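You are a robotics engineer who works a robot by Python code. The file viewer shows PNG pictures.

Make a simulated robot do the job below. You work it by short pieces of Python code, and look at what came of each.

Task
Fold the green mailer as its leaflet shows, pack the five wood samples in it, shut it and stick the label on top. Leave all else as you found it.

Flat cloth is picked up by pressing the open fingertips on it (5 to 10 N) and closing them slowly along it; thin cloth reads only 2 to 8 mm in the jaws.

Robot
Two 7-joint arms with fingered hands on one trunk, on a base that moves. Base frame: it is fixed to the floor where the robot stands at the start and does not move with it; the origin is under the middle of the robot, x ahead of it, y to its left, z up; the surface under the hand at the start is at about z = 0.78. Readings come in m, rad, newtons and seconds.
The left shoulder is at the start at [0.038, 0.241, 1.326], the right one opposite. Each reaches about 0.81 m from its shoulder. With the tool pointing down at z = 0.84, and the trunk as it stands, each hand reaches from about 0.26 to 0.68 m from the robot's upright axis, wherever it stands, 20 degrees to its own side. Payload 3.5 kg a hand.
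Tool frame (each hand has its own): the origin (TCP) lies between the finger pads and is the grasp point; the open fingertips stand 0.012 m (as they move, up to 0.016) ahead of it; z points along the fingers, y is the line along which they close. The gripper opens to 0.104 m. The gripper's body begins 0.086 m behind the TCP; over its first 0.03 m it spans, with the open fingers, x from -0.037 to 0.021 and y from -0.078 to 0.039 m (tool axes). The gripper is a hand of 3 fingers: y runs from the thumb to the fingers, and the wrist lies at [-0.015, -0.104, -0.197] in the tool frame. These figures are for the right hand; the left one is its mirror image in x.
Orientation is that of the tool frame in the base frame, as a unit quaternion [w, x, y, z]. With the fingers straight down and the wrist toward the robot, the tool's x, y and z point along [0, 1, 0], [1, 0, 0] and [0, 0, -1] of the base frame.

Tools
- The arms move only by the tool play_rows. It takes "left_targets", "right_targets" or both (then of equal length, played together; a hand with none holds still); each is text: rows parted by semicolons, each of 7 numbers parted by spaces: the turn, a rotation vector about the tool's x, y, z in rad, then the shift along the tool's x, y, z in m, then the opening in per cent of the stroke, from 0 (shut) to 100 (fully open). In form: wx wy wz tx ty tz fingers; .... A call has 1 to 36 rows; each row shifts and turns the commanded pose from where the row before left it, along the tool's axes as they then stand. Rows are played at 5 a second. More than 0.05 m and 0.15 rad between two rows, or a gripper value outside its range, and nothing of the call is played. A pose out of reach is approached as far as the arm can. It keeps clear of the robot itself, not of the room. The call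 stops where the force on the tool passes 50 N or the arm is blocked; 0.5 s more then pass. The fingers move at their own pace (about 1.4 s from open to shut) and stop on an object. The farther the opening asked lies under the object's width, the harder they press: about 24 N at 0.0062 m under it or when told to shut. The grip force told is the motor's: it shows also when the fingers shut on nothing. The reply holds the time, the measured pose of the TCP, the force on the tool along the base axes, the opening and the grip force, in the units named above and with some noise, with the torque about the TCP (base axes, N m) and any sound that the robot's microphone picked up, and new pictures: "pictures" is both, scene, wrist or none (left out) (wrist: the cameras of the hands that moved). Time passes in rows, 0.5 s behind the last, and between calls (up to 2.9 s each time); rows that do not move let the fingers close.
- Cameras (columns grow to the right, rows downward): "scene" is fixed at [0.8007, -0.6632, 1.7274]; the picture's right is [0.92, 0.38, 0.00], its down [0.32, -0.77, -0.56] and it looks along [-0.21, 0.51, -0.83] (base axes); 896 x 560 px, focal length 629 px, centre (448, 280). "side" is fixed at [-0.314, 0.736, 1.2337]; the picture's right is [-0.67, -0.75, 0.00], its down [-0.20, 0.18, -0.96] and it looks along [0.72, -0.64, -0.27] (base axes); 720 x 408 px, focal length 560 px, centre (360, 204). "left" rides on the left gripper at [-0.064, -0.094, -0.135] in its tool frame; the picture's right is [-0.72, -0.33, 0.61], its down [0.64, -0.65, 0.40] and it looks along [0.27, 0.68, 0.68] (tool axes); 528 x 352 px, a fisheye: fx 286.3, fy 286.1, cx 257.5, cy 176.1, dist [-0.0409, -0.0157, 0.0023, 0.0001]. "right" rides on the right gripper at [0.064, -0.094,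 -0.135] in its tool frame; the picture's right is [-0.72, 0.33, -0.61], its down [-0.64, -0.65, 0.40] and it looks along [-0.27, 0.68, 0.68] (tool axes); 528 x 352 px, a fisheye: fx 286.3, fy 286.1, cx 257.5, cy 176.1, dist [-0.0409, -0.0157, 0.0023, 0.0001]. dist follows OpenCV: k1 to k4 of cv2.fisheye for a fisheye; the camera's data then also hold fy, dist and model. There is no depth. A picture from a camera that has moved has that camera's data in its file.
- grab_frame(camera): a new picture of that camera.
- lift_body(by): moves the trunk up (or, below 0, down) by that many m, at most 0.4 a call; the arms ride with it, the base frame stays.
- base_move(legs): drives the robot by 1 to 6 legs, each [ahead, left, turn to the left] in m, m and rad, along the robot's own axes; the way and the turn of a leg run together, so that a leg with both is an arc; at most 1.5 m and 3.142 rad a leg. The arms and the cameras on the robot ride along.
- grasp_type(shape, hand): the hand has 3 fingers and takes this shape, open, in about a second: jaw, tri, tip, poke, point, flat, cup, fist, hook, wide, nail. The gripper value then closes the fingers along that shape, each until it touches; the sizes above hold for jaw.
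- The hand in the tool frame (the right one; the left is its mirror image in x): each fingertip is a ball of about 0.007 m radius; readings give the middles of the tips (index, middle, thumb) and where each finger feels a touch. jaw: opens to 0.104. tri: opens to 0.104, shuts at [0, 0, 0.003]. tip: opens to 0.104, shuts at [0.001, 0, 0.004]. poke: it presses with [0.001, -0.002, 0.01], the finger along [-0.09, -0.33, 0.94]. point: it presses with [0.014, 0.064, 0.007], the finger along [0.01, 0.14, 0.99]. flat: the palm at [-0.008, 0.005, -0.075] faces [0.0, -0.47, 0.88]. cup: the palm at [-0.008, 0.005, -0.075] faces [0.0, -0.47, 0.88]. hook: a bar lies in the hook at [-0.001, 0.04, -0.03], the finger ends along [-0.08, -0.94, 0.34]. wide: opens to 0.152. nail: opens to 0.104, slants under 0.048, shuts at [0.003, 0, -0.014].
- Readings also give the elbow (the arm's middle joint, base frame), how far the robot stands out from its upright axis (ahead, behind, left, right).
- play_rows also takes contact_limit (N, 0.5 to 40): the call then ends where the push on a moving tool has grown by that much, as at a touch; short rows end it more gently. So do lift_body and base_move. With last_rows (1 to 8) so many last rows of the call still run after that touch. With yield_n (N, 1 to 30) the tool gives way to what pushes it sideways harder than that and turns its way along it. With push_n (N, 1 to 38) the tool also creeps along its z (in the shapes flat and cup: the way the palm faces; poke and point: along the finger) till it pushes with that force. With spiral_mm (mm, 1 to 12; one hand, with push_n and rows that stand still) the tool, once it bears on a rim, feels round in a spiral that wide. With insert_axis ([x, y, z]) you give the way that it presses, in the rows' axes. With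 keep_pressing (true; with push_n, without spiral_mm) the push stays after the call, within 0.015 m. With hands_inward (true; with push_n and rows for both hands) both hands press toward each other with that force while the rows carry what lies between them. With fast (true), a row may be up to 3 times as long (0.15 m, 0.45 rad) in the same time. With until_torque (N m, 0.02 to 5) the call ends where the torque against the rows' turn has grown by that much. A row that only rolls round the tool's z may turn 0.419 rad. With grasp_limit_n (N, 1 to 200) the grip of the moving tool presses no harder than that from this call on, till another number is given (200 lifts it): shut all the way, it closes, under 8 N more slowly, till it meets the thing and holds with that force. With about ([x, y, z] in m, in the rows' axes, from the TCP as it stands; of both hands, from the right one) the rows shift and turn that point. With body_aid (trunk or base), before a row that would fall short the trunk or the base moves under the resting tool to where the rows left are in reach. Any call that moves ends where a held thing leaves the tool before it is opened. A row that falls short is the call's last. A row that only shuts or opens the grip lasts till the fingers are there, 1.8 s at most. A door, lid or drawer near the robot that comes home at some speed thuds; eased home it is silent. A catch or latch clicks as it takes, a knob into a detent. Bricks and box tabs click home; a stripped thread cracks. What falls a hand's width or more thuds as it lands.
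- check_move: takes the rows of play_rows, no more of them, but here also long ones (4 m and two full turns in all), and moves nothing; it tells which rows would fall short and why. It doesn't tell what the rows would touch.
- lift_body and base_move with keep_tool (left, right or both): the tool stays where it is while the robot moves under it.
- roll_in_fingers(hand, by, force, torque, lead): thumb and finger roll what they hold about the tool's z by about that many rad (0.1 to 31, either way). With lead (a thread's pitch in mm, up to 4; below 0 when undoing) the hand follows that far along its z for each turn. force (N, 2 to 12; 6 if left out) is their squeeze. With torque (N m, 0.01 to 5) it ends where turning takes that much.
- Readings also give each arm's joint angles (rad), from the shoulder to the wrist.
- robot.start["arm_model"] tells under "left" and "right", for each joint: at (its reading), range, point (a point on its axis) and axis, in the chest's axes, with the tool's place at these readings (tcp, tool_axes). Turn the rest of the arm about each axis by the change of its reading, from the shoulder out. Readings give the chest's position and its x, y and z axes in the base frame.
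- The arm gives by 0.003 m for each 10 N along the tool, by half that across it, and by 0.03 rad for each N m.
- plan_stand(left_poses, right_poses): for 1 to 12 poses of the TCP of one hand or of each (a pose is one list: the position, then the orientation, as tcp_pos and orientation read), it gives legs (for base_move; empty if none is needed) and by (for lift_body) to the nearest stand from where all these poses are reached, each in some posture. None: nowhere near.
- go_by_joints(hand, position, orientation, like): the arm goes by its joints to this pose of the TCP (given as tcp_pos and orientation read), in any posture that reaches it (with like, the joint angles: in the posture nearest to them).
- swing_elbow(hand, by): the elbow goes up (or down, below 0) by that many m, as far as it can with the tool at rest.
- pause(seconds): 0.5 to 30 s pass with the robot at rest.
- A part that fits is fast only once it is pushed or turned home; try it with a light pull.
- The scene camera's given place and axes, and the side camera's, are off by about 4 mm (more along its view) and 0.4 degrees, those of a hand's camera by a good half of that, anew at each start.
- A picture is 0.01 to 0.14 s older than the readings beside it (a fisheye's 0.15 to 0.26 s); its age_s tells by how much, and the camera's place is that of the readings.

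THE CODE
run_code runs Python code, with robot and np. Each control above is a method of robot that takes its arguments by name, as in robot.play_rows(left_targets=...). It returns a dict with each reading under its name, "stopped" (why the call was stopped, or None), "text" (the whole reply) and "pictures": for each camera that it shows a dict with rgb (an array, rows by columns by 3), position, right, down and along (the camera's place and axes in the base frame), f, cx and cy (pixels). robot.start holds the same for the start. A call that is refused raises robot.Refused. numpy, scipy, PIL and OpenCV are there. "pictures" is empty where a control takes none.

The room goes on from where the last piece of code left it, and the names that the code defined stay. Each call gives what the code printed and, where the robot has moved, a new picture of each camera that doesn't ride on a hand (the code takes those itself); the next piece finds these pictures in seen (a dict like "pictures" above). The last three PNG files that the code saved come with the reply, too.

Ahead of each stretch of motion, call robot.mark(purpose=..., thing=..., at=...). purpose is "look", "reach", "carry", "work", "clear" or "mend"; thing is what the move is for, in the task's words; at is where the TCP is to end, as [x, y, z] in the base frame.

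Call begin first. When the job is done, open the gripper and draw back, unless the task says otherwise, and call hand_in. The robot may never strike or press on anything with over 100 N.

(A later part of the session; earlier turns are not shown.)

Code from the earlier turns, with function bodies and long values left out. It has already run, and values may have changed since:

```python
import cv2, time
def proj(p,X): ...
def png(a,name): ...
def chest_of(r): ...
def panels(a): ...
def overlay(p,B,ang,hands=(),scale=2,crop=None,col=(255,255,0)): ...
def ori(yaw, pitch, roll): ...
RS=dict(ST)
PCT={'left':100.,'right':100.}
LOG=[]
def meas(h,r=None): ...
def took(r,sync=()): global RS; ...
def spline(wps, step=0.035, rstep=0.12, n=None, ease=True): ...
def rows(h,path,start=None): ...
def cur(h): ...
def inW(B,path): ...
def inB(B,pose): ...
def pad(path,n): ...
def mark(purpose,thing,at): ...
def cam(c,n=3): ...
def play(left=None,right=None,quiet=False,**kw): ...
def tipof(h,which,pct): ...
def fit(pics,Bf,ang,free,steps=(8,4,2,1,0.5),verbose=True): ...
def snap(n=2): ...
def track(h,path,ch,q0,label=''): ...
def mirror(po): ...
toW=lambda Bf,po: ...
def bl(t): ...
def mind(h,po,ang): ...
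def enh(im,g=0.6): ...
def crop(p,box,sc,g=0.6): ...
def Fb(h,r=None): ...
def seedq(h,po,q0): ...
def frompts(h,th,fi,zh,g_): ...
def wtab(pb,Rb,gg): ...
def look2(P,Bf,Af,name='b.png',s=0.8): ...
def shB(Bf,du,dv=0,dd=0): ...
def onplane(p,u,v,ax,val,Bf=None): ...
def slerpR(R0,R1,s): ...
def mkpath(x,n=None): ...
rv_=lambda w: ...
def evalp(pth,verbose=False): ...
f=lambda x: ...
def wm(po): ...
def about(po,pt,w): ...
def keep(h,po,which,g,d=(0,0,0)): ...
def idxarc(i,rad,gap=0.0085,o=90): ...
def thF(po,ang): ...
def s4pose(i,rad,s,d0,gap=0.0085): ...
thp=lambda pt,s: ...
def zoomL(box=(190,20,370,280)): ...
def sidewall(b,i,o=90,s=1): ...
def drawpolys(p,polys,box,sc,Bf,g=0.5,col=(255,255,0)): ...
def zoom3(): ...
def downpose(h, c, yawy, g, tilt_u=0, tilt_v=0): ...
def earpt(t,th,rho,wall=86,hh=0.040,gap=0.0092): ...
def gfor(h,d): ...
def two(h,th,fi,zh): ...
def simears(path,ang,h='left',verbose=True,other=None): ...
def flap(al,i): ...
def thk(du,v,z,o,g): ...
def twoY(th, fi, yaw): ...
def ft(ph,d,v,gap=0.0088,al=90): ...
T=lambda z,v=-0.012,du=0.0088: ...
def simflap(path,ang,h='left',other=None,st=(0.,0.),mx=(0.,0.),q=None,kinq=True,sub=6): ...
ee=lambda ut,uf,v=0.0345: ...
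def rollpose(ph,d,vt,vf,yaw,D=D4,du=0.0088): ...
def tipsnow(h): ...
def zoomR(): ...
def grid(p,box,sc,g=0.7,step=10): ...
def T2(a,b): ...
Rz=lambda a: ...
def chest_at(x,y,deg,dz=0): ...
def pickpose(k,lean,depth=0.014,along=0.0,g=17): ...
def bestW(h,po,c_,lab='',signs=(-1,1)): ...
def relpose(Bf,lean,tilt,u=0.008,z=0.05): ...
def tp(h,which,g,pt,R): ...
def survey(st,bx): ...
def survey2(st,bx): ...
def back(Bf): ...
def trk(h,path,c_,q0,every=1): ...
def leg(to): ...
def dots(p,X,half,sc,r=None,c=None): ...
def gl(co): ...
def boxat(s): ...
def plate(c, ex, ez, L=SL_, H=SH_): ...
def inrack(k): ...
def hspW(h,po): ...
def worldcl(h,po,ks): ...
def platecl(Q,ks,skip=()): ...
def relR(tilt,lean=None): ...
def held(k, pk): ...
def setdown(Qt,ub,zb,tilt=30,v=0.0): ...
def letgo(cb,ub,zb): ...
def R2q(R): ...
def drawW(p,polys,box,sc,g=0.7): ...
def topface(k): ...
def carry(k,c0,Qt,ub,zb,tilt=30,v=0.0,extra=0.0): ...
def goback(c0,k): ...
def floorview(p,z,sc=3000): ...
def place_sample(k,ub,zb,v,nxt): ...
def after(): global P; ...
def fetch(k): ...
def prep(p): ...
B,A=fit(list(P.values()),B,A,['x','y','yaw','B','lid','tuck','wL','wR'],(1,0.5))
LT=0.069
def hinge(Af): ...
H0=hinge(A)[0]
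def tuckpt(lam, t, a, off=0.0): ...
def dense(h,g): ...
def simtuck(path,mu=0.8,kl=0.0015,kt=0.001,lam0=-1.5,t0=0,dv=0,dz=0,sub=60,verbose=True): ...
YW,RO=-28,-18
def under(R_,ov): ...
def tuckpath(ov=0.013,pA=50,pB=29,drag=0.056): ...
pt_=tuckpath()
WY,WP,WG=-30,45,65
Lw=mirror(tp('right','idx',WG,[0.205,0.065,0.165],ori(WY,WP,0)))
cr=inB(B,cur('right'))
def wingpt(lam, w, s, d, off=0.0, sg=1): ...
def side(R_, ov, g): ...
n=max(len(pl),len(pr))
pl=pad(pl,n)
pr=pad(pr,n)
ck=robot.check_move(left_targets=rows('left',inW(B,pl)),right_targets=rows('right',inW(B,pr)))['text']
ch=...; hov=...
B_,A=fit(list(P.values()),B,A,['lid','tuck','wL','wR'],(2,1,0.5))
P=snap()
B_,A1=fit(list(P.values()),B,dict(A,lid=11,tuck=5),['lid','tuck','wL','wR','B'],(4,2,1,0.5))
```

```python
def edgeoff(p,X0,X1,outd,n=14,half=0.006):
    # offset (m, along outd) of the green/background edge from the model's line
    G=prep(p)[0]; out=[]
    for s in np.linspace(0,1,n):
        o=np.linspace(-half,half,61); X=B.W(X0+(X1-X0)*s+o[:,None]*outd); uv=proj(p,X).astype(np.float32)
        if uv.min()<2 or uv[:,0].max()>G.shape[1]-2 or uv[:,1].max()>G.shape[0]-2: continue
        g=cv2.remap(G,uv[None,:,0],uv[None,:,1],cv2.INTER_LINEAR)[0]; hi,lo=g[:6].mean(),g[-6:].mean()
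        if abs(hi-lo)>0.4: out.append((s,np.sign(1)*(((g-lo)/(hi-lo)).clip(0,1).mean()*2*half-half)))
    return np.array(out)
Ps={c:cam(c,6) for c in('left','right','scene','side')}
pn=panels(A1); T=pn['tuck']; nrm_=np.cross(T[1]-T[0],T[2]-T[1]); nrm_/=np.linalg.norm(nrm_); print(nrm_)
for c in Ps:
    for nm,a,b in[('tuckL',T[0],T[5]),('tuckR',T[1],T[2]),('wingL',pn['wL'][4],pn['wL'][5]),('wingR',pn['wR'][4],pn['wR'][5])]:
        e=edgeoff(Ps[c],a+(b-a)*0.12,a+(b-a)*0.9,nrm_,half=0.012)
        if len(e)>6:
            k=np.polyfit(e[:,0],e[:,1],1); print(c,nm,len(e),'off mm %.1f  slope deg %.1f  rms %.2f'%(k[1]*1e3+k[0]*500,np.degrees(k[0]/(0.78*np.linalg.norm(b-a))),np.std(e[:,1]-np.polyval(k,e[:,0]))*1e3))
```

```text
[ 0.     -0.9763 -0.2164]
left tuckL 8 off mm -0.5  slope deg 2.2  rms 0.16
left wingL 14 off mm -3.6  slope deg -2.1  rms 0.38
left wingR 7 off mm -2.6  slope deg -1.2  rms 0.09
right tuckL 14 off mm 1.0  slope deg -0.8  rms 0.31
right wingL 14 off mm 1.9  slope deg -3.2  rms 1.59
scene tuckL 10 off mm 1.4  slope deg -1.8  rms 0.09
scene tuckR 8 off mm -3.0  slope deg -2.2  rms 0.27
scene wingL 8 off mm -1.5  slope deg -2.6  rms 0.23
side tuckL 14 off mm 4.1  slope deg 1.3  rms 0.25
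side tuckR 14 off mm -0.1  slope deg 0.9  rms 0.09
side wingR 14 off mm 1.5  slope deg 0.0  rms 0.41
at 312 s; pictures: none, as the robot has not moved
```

```python
cb=inB(B,cur('right')); ct=np.array([0.0088,0.0765,-0.0180]); e_now=cb[0]+cb[1]@ct; print(e_now,tuckpt(11.5,2.5,LT),tuckpt(11.5,2.5,LT)-e_now[1:])
de=e_now[1:]-tuckpt(11.5,2.5,LT)
def tpo(lam,t,p):
    e=tuckpt(lam,t,LT)+de; R_=ori(YW,p,RO); return (np.array([e_now[0],e[0],e[1]])-R_@ct,R_,100)
pa=[tpo(13.5,5,48),tpo(11,19,45)]
for po in pa: print((po[0]+po[1]@ct-e_now)*1e3)
r=play(None,inW(B,pa)); P=snap()
B_,A1=fit(list(P.values()),B,dict(A,lid=15,tuck=5),['lid','tuck','B'],(8,4,2,1))
png(np.concatenate([crop(P['side'],(350,80,470,200),7,0.8),hov('side',(350,80,470,200),7,Af=A1)],1),'b.png')
```

```text
[0.0324 0.0356 0.2954] [0.0328 0.295 ] [-0.0028 -0.0004]
[  0.     -10.4664  -2.6833]
[ -0.     -16.485   -6.9316]
t 312.9 stopped: None
  left p [0.4936 0.0489 0.9061] dcmd mm [-0.9 -0.1 -1.2] drot [-0.003  0.001 -0.001] F [-0.4, 0.3, 0.5] T [-0.01, 0.05, -0.05] w 0.0975 0.0
     q [-0.03, 0.25, -0.325, 2.093, -0.159, -0.457, 0.342] elbow [0.049, 0.2495, 0.9192] wall 1.12
  right p [ 0.527  -0.2611  1.0078] dcmd mm [-0.4 -1.4  1.8] drot [ 0.006 -0.001 -0.005] F [0.1, 0.4, 3.4] T [0.16, -0.01, -0.03] w 0.1517 0.0
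     q [0.815, 1.045, -0.881, 1.794, -0.826, 0.354, 1.737] elbow [0.1478, -0.5541, 1.0949] wall 0.31
  * right_touch : [[0.009, 0.0782, -0.0207], None, None]
     rel [array([ 3.1, -5.5, -4.3]), None, None]
fit [ 0.5098 -0.1837] 11.8 shift mm 0.0 0.0 {'B': 90.5, 'wR': 4.0, 'F': 84, 'eFR': 92, 'eBR': 91, 'oR': 90, 'iR': 180, 'lid': 15.0, 'tuck': 1, 'wL': 3.0, 'eBL': 90, 'eFL': 90, 'oL': 90, 'iL': 180} cost 2247
at 313 s; pictures: scene, side, b.png
```

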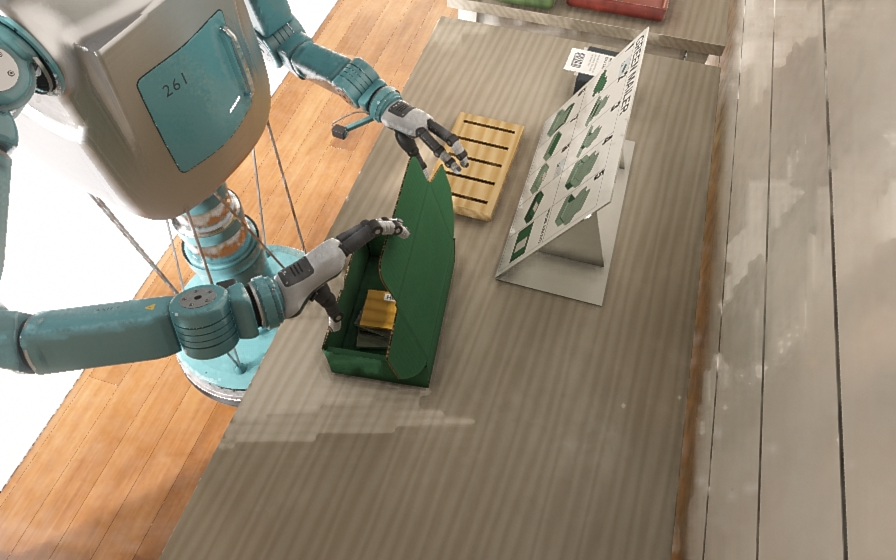

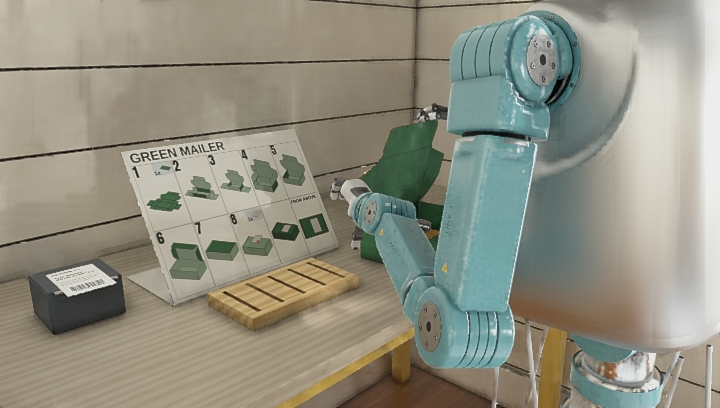

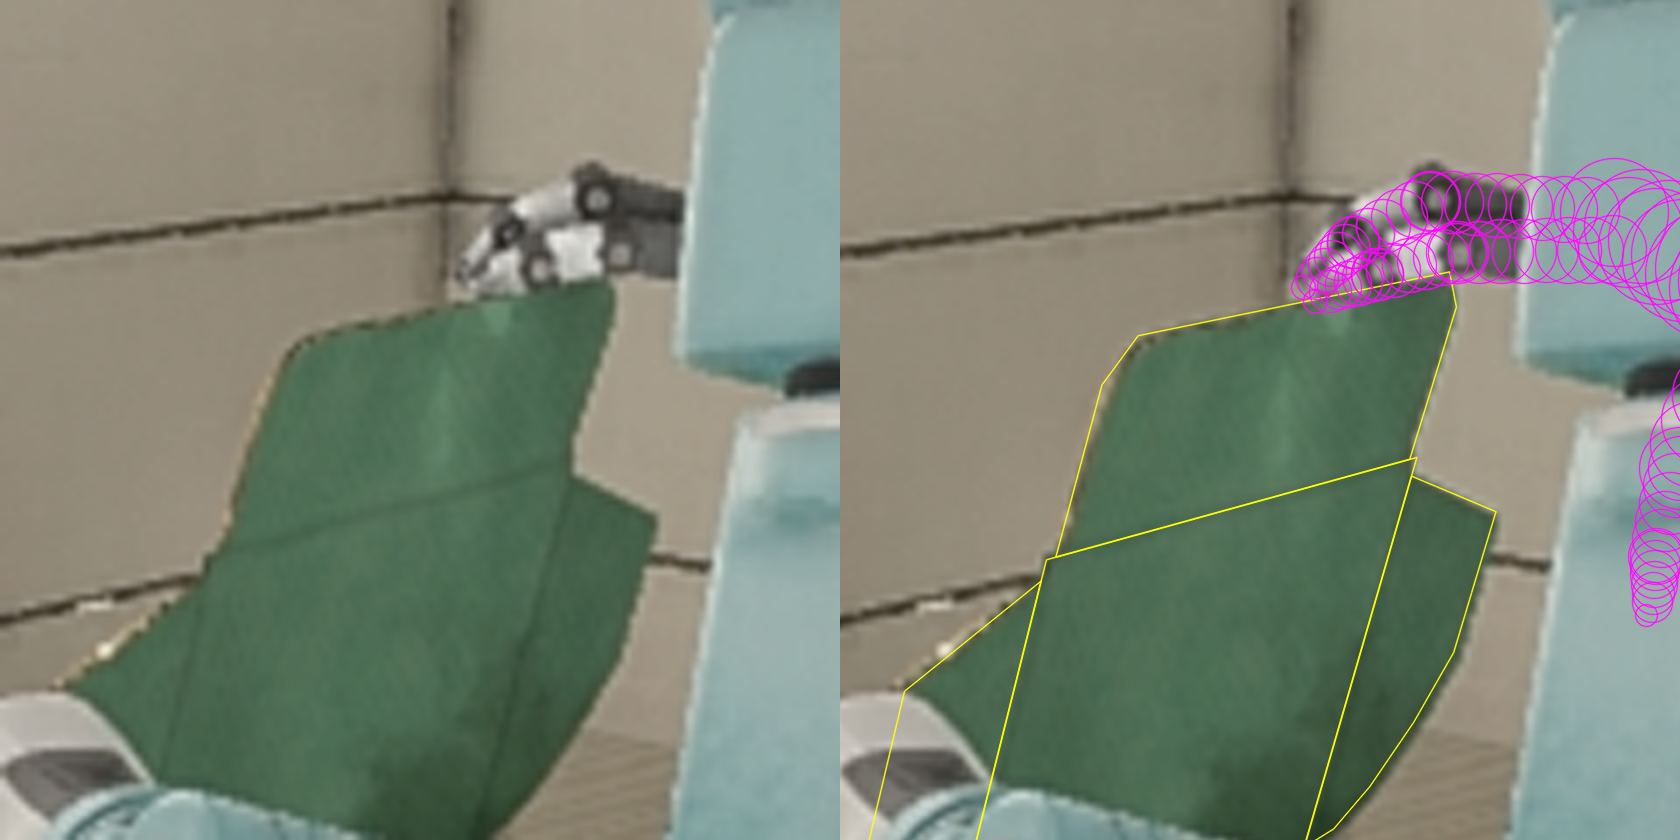

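```python
r=took(robot.pause(seconds=1.0)); print([ (k,v) for k,v in r.items() if 'right' in k and ('force' in k or 'torque' in k or 'touch' in k or 'tips' in k)]); print(Fb('right'),Fb('left'))
Ps={c:cam(c,6) for c in('left','right','scene','side')}
B_,A1=fit(list(Ps.values()),B,dict(A1,tuck=4),['lid','tuck','B'],(2,1,0.5))
pn=panels(A1); T=pn['tuck']; nrm_=np.cross(T[1]-T[0],T[2]-T[1]); nrm_/=np.linalg.norm(nrm_)
for c in Ps:
    for nm,a,b in[('tuckL',T[0],T[5]),('tuckR',T[1],T[2]),('wingL',pn['wL'][4],pn['wL'][5]),('wingR',pn['wR'][4],pn['wR'][5])]:
        e=edgeoff(Ps[c],a+(b-a)*0.12,a+(b-a)*0.9,nrm_,half=0.012)
        if len(e)>6:
            k=np.polyfit(e[:,0],e[:,1],1); print(c,nm,len(e),'off mm %.1f  slope deg %.1f  rms %.2f'%(k[1]*1e3+k[0]*500,np.degrees(k[0]/(0.78*np.linalg.norm(b-a))),np.std(e[:,1]-np.polyval(k,e[:,0]))*1e3))
png(np.concatenate([overlay(Ps['left'],B,A1,[],2),overlay(Ps['right'],B,A1,[],2)],0),'a.png')
```

```text
[('right_wrist_force', [0.1, 0.5, 4.8]), ('right_mean force', [0.32, -0.03, 3.67]), ('right_torque', [0.21, -0.04, 0.03]), ('right_gripper_force', 0.0), ('right_fingertips', [[0.0065, 0.0834, -0.0153], [-0.0111, 0.0828, -0.0134], [0.0004, -0.0832, -0.0151]]), ('right_touch', [[0.009, 0.0767, -0.0201], None, None])]
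[0.1 0.3 3.7] [-0.1 -0.1  0. ]
fit [ 0.5098 -0.1837] 11.8 shift mm 0.0 0.0 {'B': 89.5, 'wR': 4.0, 'F': 84, 'eFR': 92, 'eBR': 91, 'oR': 90, 'iR': 180, 'lid': 16.5, 'tuck': 2, 'wL': 3.0, 'eBL': 90, 'eFL': 90, 'oL': 90, 'iL': 180} cost 2307
left wingL 14 off mm -0.7  slope deg -2.1  rms 0.33
right tuckL 14 off mm 0.9  slope deg -0.9  rms 0.15
right wingL 14 off mm 0.4  slope deg -1.7  rms 1.07
scene tuckL 13 off mm -0.6  slope deg -2.9  rms 0.35
scene tuckR 9 off mm -2.3  slope deg 0.2  rms 0.56
scene wingL 10 off mm -1.5  slope deg -4.0  rms 0.50
side tuckL 14 off mm 3.8  slope deg -0.6  rms 0.36
side tuckR 14 off mm -0.7  slope deg 0.9  rms 0.18
side wingR 14 off mm 2.7  slope deg -0.7  rms 0.39
at 314 s; pictures: scene, side, a.png
```

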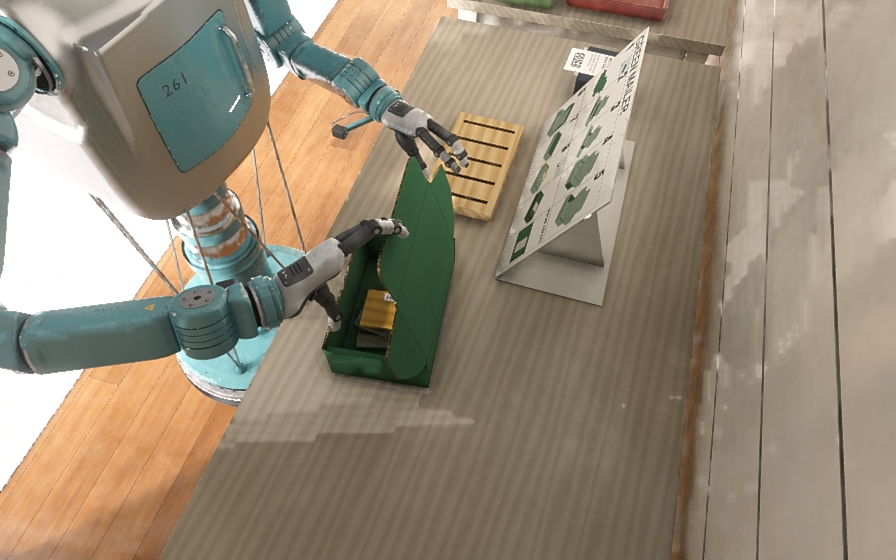

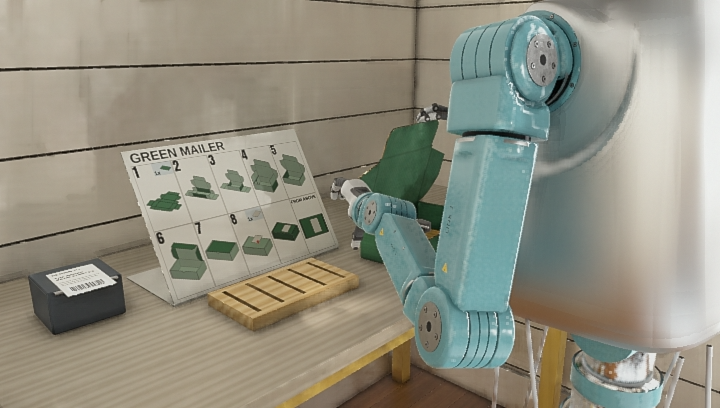

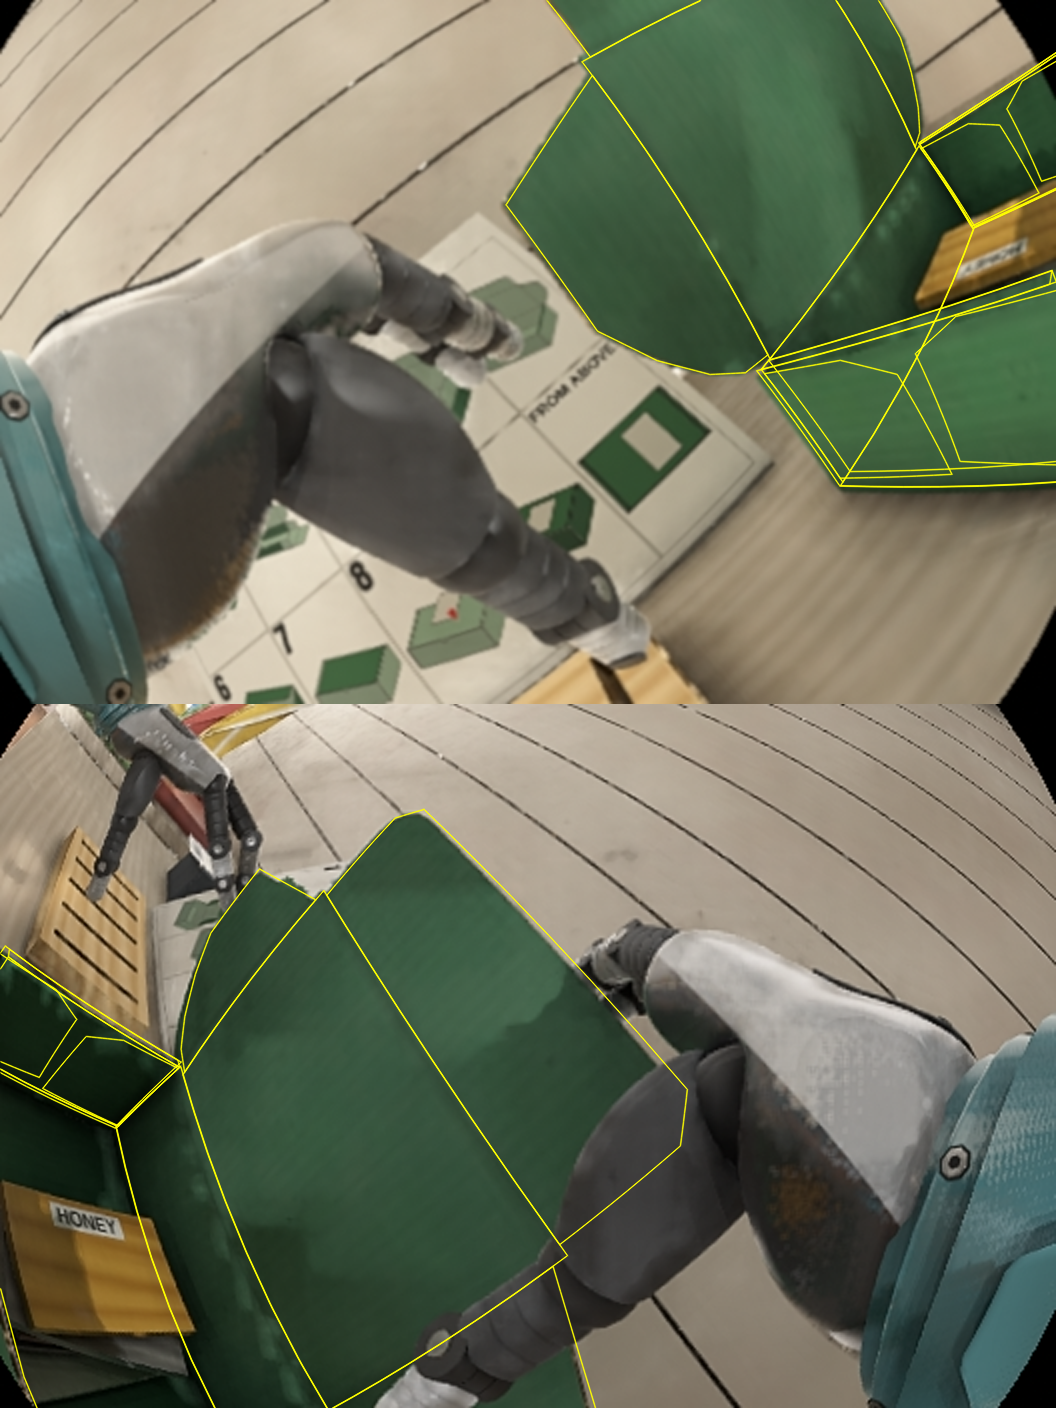

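```python
for i,l in enumerate(LOG):
    if l.get('clock',0)<150:
        f=lambda h:('%s p%s F%s%s%s'%(h[0],np.round(l[h+'_tcp_pos'],2).tolist(),l.get(h+'_mean force',l[h+'_wrist_force']),'M' if h+'_mean force' in l else '','*' if any(t is not None for t in l.get(h+'_touch',[])) else ''))
        print(i,l.get('clock'),f('left'),f('right'))
```

```text
0 2.3 l p[0.48, -0.19, 1.13] F[-0.6, -1.0, -0.3] r p[0.36, -0.59, 0.95] F[-0.2, 0.7, 0.2]
1 4.2 l p[0.48, -0.19, 1.02] F[0.2, 0.3, -0.3] r p[0.36, -0.59, 0.84] F[0.1, 1.0, -0.8]
2 7.3 l p[0.48, -0.19, 1.02] F[-0.7, 0.4, 0.6] r p[0.64, -0.39, 0.81] F[0.1, 0.2, -0.2]
3 9.0 l p[0.48, -0.19, 1.02] F[0.5, -0.2, 0.2] r p[0.64, -0.39, 0.79] F[-1.0, -0.2, -0.2]*
4 13.5 l p[0.48, -0.19, 1.02] F[-0.5, -0.1, -0.7] r p[0.38, -0.33, 0.79] F[3.0, -0.7, 7.4]*
5 17.0 l p[0.48, -0.19, 1.02] F[0.3, -0.7, 0.6] r p[0.61, -0.35, 0.81] F[0.5, 0.4, 0.8]
6 17.9 l p[0.48, -0.19, 1.02] F[-0.1, 0.6, 0.1] r p[0.61, -0.35, 0.81] F[0.5, -0.6, -0.5]
7 19.3 l p[0.48, -0.19, 1.02] F[0.7, -0.3, 0.4] r p[0.62, -0.35, 0.78] F[-0.9, -0.1, -0.9]
8 21.6 l p[0.48, -0.19, 1.02] F[0.0, -0.5, 0.6] r p[0.59, -0.34, 0.77] F[3.9, -1.3, 9.5]*
9 23.2 l p[0.48, -0.19, 1.02] F[-0.4, 0.2, -0.3] r p[0.55, -0.33, 0.77] F[5.3, -1.3, 14.1]*
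10 25.9 l p[0.53, -0.13, 0.8] F[0.2, 0.4, 0.1] r p[0.68, -0.55, 0.78] F[-0.8, -0.2, -0.3]
11 28.4 l p[0.48, -0.11, 0.8] F[1.4, -0.3, 1.9]* r p[0.6, -0.54, 0.78] F[1.8, 0.4, 4.4]*
12 31.1 l p[0.38, -0.07, 0.8] F[0.2, 0.5, 0.9]* r p[0.39, -0.51, 0.78] F[-0.4, 0.3, 1.9]*
13 34.0 l p[0.37, -0.07, 0.8] F[0.2, 0.0, 0.5] r p[0.39, -0.51, 0.78] F[0.2, -1.3, 1.9]*
14 39.1 l p[0.34, -0.29, 0.8] F[0.0, -0.2, 0.2] r p[0.54, -0.45, 0.87] F[0.2, -0.3, 1.1]
15 41.1 l p[0.33, -0.29, 0.8] F[-3.04, 2.23, 15.94]M* r p[0.53, -0.45, 0.87] F[-0.27, 0.17, 0.26]M
16 43.6 l p[0.33, -0.29, 0.8] F[-3.11, 2.13, 15.67]M* r p[0.55, -0.39, 0.86] F[-0.54, -0.72, 1.62]M*
17 46.2 l p[0.36, -0.3, 0.79] F[-0.63, 0.78, 10.49]M* r p[0.55, -0.39, 0.87] F[-0.56, -0.48, -2.84]M*
18 49.1 l p[0.36, -0.3, 0.79] F[1.14, -0.33, 22.93]M* r p[0.51, -0.41, 0.93] F[2.91, -2.72, -1.91]M*
19 59.3 l p[0.36, -0.3, 0.79] F[-0.29, 0.35, 22.94]M* r p[0.42, -0.42, 0.95] F[2.15, 0.24, -0.94]M*
20 62.7 l p[0.36, -0.3, 0.79] F[0.1, 0.48, 22.56]M* r p[0.46, -0.42, 0.94] F[1.07, 0.18, 0.2]M*
21 68.3 l p[0.36, -0.3, 0.79] F[-0.52, 0.8, 22.45]M* r p[0.46, -0.42, 0.94] F[1.13, 0.02, -0.33]M*
22 75.4 l p[0.37, -0.05, 0.79] F[0.6, 0.9, 22.0]* r p[0.51, -0.41, 0.92] F[0.4, 0.2, 0.1]
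23 79.1 l p[0.37, -0.05, 0.79] F[-0.4, -0.86, 20.63]M* r p[0.33, -0.43, 0.88] F[0.56, 0.37, 2.14]M*
24 81.5 l p[0.37, -0.05, 0.79] F[-0.6, -0.6, 3.0]* r p[0.3, -0.43, 0.86] F[1.9, 1.6, 3.1]*
25 82.7 l p[0.37, -0.05, 0.79] F[-0.65, 0.62, 22.99]M* r p[0.3, -0.43, 0.86] F[0.41, 0.55, 2.84]M*
26 86.7 l p[0.37, -0.05, 0.79] F[-0.76, 0.99, 23.04]M* r p[0.3, -0.43, 0.86] F[0.58, 0.42, 2.53]M*
27 90.0 l p[0.37, -0.05, 0.79] F[0.4, 1.1, 22.6]* r p[0.47, -0.42, 0.93] F[-0.4, -0.1, -0.2]
28 96.8 l p[0.4, -0.24, 0.79] F[1.1, -0.7, 22.8]* r p[0.21, -0.35, 0.76] F[0.6, 0.4, -0.4]
29 100.7 l p[0.4, -0.23, 0.79] F[1.1, 0.01, 20.89]M* r p[0.3, -0.34, 0.85] F[-2.56, 0.83, 1.95]M*
30 101.7 l p[0.4, -0.23, 0.79] F[1.0, 0.0, 20.6]* r p[0.31, -0.34, 0.85] F[-2.6, -0.2, 1.1]*
31 105.1 l p[0.4, -0.23, 0.79] F[1.0, -1.1, 22.0]* r p[0.24, -0.48, 0.83] F[-0.1, -0.5, 0.5]
32 107.5 l p[0.4, -0.23, 0.79] F[1.0, -1.6, 21.0]* r p[0.24, -0.48, 0.83] F[0.6, -0.9, -0.2]
33 110.5 l p[0.4, -0.23, 0.79] F[1.4, -0.4, 20.2]* r p[0.25, -0.48, 0.84] F[-0.3, -0.2, -0.3]
34 113.0 l p[0.4, -0.23, 0.79] F[1.41, -0.57, 21.24]M* r p[0.31, -0.39, 0.86] F[-0.25, -0.9, 0.06]M*
35 119.1 l p[0.4, -0.23, 0.79] F[1.36, -0.68, 21.53]M* r p[0.42, -0.36, 0.86] F[-0.32, -0.57, 0.04]M*
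36 122.0 l p[0.4, -0.23, 0.79] F[1.6, -0.3, 21.9]* r p[0.3, -0.54, 0.89] F[0.8, 0.3, 0.2]
37 124.2 l p[0.4, -0.23, 0.79] F[0.6, -1.5, 21.4]* r p[0.27, -0.53, 0.74] F[1.0, -1.2, 0.0]
38 125.5 l p[0.4, -0.23, 0.79] F[0.7, -0.5, 20.5]* r p[0.33, -0.52, 0.74] F[-2.0, -0.3, 0.1]*
39 128.5 l p[0.4, -0.23, 0.8] F[3.5, -1.6, 21.1]* r p[0.35, -0.54, 0.83] F[0.6, -0.1, 0.1]
40 132.5 l p[0.4, -0.23, 0.8] F[3.0, 0.5, 22.1]* r p[0.4, -0.54, 0.89] F[-0.8, -0.9, -0.3]*
41 135.6 l p[0.4, -0.23, 0.8] F[2.0, -0.5, 20.2]* r p[0.4, -0.43, 0.88] F[1.1, -0.8, 0.6]*
42 138.3 l p[0.4, -0.23, 0.8] F[2.2, -0.2, 20.6]* r p[0.41, -0.4, 0.86] F[-0.6, -0.2, 6.7]*
43 142.5 l p[0.4, -0.23, 0.8] F[3.3, -0.3, 20.9]* r p[0.34, -0.41, 0.87] F[-5.6, -5.0, 1.2]*
44 144.7 l p[0.4, -0.23, 0.8] F[3.15, 0.21, 20.84]M* r p[0.35, -0.41, 0.87] F[-2.35, -0.59, 2.15]M*
45 146.6 l p[0.4, -0.23, 0.8] F[3.52, 0.27, 20.77]M* r p[0.36, -0.42, 0.86] F[-4.91, -2.64, 4.34]M*
46 149.8 l p[0.51, -0.2, 1.05] F[0.3, -0.2, -0.4] r p[0.36, -0.42, 0.86] F[-0.3, -2.1, 3.2]*
at 314 s; pictures: none, as the robot has not moved
```

```python
from scipy.optimize import minimize
H0=np.array([0.079,0.0766])
def simep(E,beta,ke=0.017,Ml=0.29,Mt=0.25,hard=0.0003,kf=1100.,x0=(16,4),r0=(-1,-1.5),sub=12,verbose=True):
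    D=np.pi/180; x=np.array(x0)*D; rest=np.array(r0)*D; k=ke/D; My=np.array([Ml,Mt]); out=[]; pk=0; wd=0
    tipf=lambda x:tuckpt(x[0]/D,x[1]/D,LT)
    for j in range(len(E)-1):
        for s in range(1,sub+1):
            e=E[j]+(E[j+1]-E[j])*s/sub; my=My+hard*np.abs(rest)/D
            def en(x):
                m=np.abs(k*(x-rest)); return (np.where(m<my,m*m/2/k,my*m/k-my*my/2/k).sum()+0.5*kf*np.sum((tipf(x)-e)**2))*100
            x=minimize(en,x,method='Nelder-Mead',options=dict(xatol=1e-5,fatol=1e-8,initial_simplex=x+np.array([[0,0],[0.002,0],[0,0.006]]))).x
            m=k*(x-rest); rest=rest+(m-np.clip(m,-my,my))/k; F=kf*(e-tipf(x)); psi=np.degrees(np.arctan2(F[0],-F[1])); pk=max(pk,np.linalg.norm(F)); wd=max(wd,abs(psi+beta[j]+(beta[j+1]-beta[j])*s/sub))
        out.append(x/D)
        if verbose: print('  ',(e*1e3).round(),(x/D).round(1),'F %.1f psi %.0f dev %.0f Mlid %.2f'%(np.linalg.norm(F),psi,psi+beta[j+1],k*(x-rest)[0]))
    print('peak %.1f worst dev %.0f end'%(pk,wd),(x/D).round())
cb=inB(B,cur('right')); ct=np.array([0.0085,0.0755,-0.0185]); e_now=cb[0]+cb[1]@ct; print(e_now,tuckpt(16,4,LT))
e0=tuckpt(16,4,LT)+[0,-0.0034]
E=[e0,e0+[-0.002,-0.005],e0+[-0.004,-0.011]]+[tuckpt(l,t,LT)+d for l,t,d in[(13,32,[0.002,-0.007]),(13,45,[0.001,-0.005]),(13,58,[0.001,-0.004]),(13,71,[0.001,-0.0035]),(12,84,[0.001,-0.003]),(12,96,[0.001,-0.003]),(12,106,[0.001,-0.003])]]
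PP=[45,37,30,27,27,27,27,28,30,33]; beta=[p-27 for p in PP]
simep(E,beta); simep(E,beta,Mt=0.32,verbose=False); simep(E,beta,Mt=0.15,verbose=False); simep(E,beta,ke=0.03,x0=(16,2),r0=(6.5,-1),verbose=False)
```

```text
[0.0334 0.0186 0.2883] [0.0128 0.29  ]
   [ 11. 282.] [16.2  6.2] F 8.1 psi 9 dev 19 Mlid 0.29
   [  9. 276.] [16.  10.1] F 13.0 psi 13 dev 16 Mlid 0.29
   [ -3. 269.] [12.5 33.7] F 7.1 psi 16 dev 16 Mlid 0.19
   [-13. 259.] [13.2 44.7] F 5.7 psi 17 dev 17 Mlid 0.20
   [-20. 246.] [13.2 57.7] F 4.8 psi 18 dev 18 Mlid 0.20
   [-23. 231.] [13.1 70.7] F 4.3 psi 19 dev 19 Mlid 0.20
   [-21. 218.] [12.1 83.5] F 4.0 psi 20 dev 21 Mlid 0.18
   [-18. 203.] [12.1 95.6] F 4.0 psi 21 dev 24 Mlid 0.18
   [-13. 192.] [ 12.  105.6] F 4.0 psi 21 dev 27 Mlid 0.18
peak 14.6 worst dev 27 end [ 12. 106.]
peak 16.1 worst dev 31 end [ 12. 105.]
peak 9.8 worst dev 19 end [ 12. 107.]
peak 25.6 worst dev 54 end [ 13. 105.]
at 314 s; pictures: none, as the robot has not moved
```

```python
de=e_now[1:]-e0; print(de)
def epo(e,p):
    R_=ori(YW,p,RO); e=e+de; return (np.array([e_now[0],e[0],e[1]])-R_@ct,R_,100)
pa=[epo(e,p) for e,p in zip(E[1:5],PP[1:5])]
pa=[pa[0],pa[1],epo((E[2]+E[3])/2,28.5),pa[2],pa[3]]
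print([round(mind('right',b,dict(A,lid=15,tuck=170))*1e3) for b in pa]); trk('right',inW(B,pa),ch,RS['right_joint angles'])
r=play(None,inW(B,pa)); P=snap()
B_,A1=fit(list(P.values()),B,dict(A1,lid=13,tuck=40),['x','y','lid','tuck','B'],(8,4,2,1))
png(np.concatenate([crop(P['side'],(350,80,470,200),7,0.8),hov('side',(350,80,470,200),7,Af=A1)],1),'b.png')
```

```text
[0.0057 0.0017]
[54, 50, 49, 48, 39]
   0 [ 0.59  0.92 -0.65  1.73 -0.69  0.42  1.44] e 0.0000 m 0.78 body 0.25 [ 0.14 -0.53  1.05]
   1 [ 0.47  0.77 -0.49  1.65 -0.63  0.53  1.23] e 0.0000 m 0.86 body 0.23 [ 0.13 -0.5   1.01]
   2 [ 0.43  0.75 -0.46  1.65 -0.61  0.56  1.18] e 0.0000 m 0.87 body 0.22 [ 0.12 -0.5   1.  ]
   3 [ 0.4   0.72 -0.42  1.64 -0.6   0.58  1.14] e 0.0000 m 0.87 body 0.22 [ 0.12 -0.49  0.99]
   4 [ 0.35  0.72 -0.4   1.65 -0.59  0.6   1.11] e 0.0000 m 0.86 body 0.22 [ 0.11 -0.49  0.99]
t 315.5 stopped: None
  left p [0.4934 0.0497 0.9066] dcmd mm [-1.1  0.7 -0.7] drot [-0.002 -0.001 -0.001] F [-1.0, -0.1, -0.1] T [-0.01, 0.02, 0.01] w 0.0975 0.0
     q [-0.031, 0.25, -0.325, 2.093, -0.159, -0.457, 0.342] elbow [0.049, 0.2495, 0.9192] wall 1.12
  right p [ 0.5153 -0.2506  0.9791] dcmd mm [-2.6  1.1  9. ] drot [ 0.018 -0.012  0.009] F [-6.0, -0.1, 14.9] T [0.47, -0.21, 0.13] w 0.1516 0.1
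     q [0.349, 0.717, -0.382, 1.651, -0.576, 0.618, 1.105] elbow [0.1045, -0.489, 0.9914] wall 0.38
  * right_touch : [[0.0089, 0.08, -0.0282], None, None]
     rel [array([ 2.3, -8.8, -8.8]), None, None]
fit [ 0.501  -0.1856] 11.8 shift mm 0.0 -9.0 {'B': 81.5, 'wR': 4.0, 'F': 84, 'eFR': 92, 'eBR': 91, 'oR': 90, 'iR': 180, 'lid': 34.0, 'tuck': 6, 'wL': 3.0, 'eBL': 90, 'eFL': 90, 'oL': 90, 'iL': 180} cost 3343
at 316 s; pictures: scene, side, b.png
```

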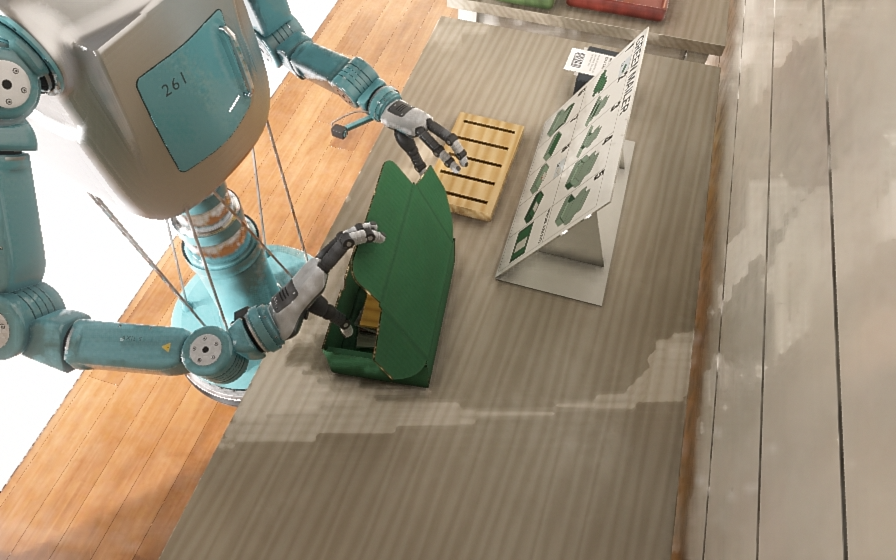

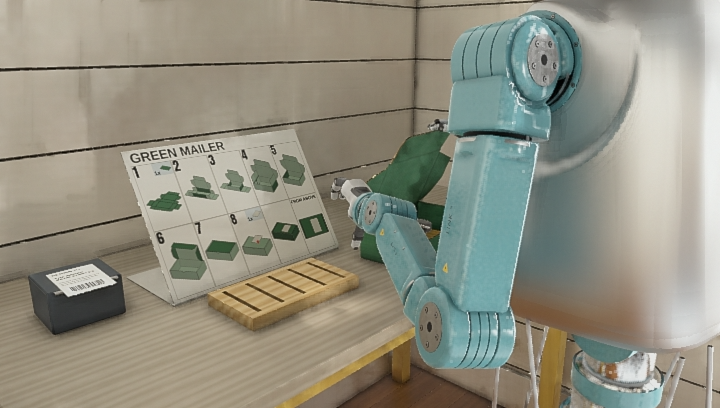

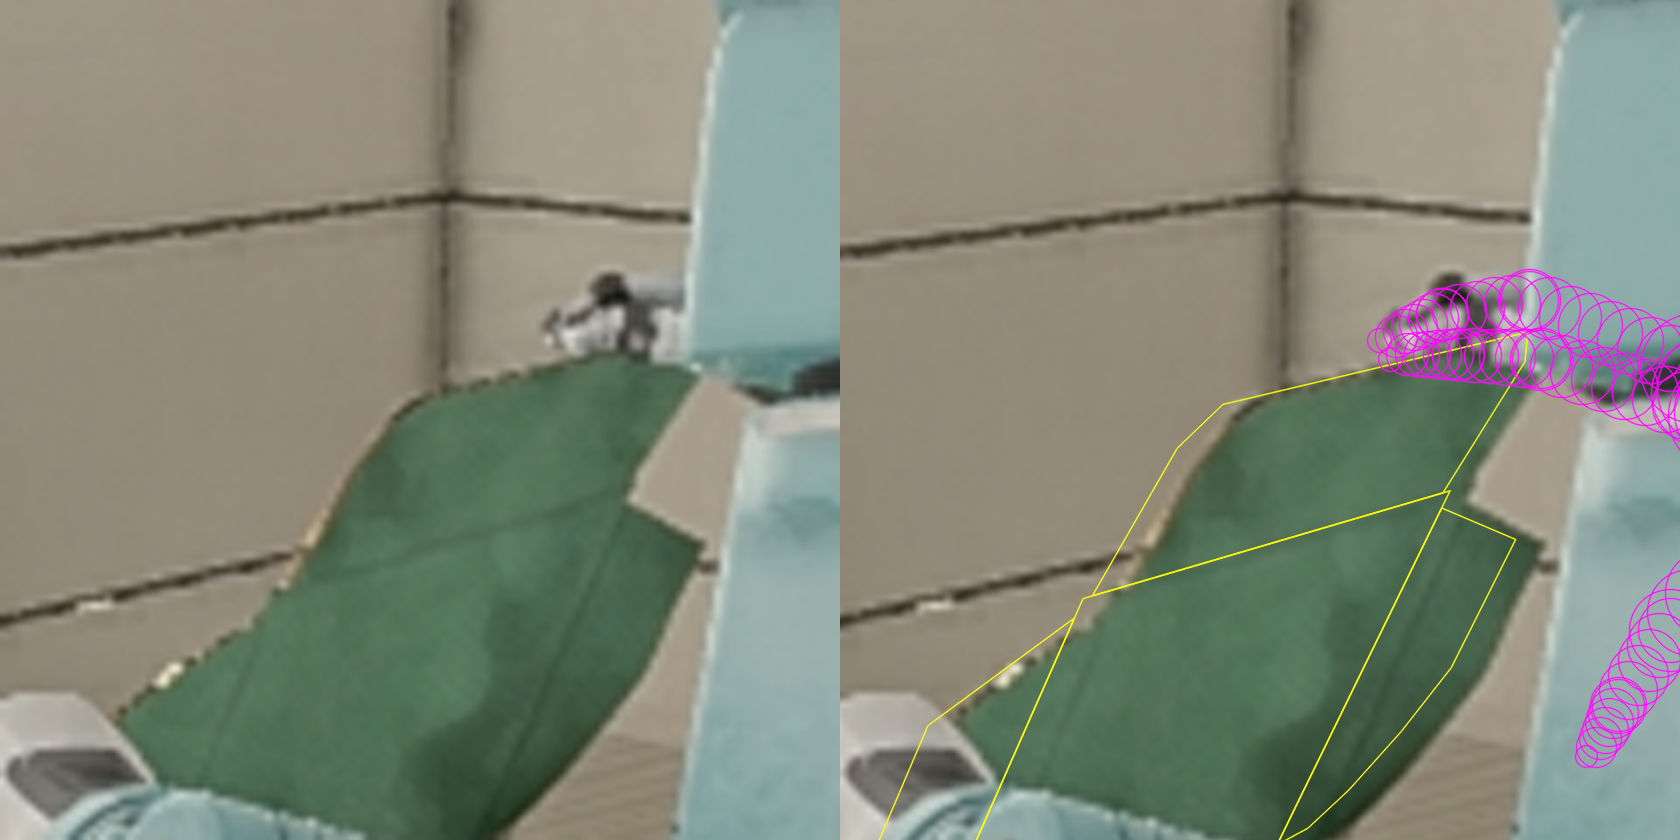

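```python
r=took(robot.pause(seconds=0.8)); print([ (k,v) for k,v in r.items() if 'right' in k and ('force' in k or 'torque' in k or 'touch' in k or 'tips' in k)]); print(Fb('right'),Fb('left'))
P={c:cam(c,4) for c in('left','right','scene','side')}
B_,A1=fit(list(P.values()),B,dict(A1,B=88,lid=32,tuck=6),['lid','tuck','B','wL','wR'],(2,1,0.5))
B_,A1=fit(list(P.values()),B,A1,['x','y','yaw','lid','tuck','B','wL','wR'],(2,1,0.5))
def moments(Af,h='right'):
    pm_,Rm_=meas(h); t=[x for x in RS[h+'_touch'] if x is not None][0]; c=B.B(pm_+Rm_@t); F=-Fb(h); Hl,Ht=hinge(Af)
    M=lambda Hh:(c[1]-Hh[0])*F[2]-(c[2]-Hh[1])*F[1]
    print('contact',c.round(4),'tuck tip',panels(Af)['tuck'][3].round(4),'F',F,'M lid %.2f tuck %.2f'%(M(Hl),M(Ht)))
moments(A1)
png(np.concatenate([overlay(P['left'],B_,A1,[],2),overlay(P['right'],B_,A1,[],2)],0),'a.png')
png(np.concatenate([crop(P['left'],(330,130,450,260),7,0.6),crop(P['scene'],(370,270,490,400),7,0.6)],1),'b.png')
```

```text
[('right_wrist_force', [-6.3, -0.7, 16.2]), ('right_mean force', [-6.17, -0.41, 16.25]), ('right_torque', [0.43, -0.26, 0.15]), ('right_gripper_force', 0.1), ('right_fingertips', [[0.006, 0.0823, -0.0146], [-0.0111, 0.0828, -0.0134], [0.0004, -0.0832, -0.0151]]), ('right_touch', [[0.0081, 0.0751, -0.0265], None, None])]
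[-0.9 -6.1 16.2] [0.  0.2 0.1]
fit [ 0.5098 -0.1837] 11.8 shift mm 0.0 0.0 {'B': 85, 'wR': 6.0, 'F': 84, 'eFR': 92, 'eBR': 91, 'oR': 90, 'iR': 180, 'lid': 30.5, 'tuck': 10, 'wL': 2.5, 'eBL': 90, 'eFL': 90, 'oL': 90, 'iL': 180} cost 2466
fit [ 0.5098 -0.1837] 12.2 shift mm 0.0 0.0 {'B': 85, 'wR': 8.5, 'F': 84, 'eFR': 92, 'eBR': 91, 'oR': 90, 'iR': 180, 'lid': 30.5, 'tuck': 10, 'wL': 1.5, 'eBL': 90, 'eFL': 90, 'oL': 90, 'iL': 180} cost 2409
contact [ 0.0372 -0.0195  0.2741] tuck tip [ 0.095  -0.0216  0.2728] F [  0.9   6.1 -16.2] M lid 0.50 tuck 0.27
at 316 s; pictures: scene, side, a.png, b.png
```

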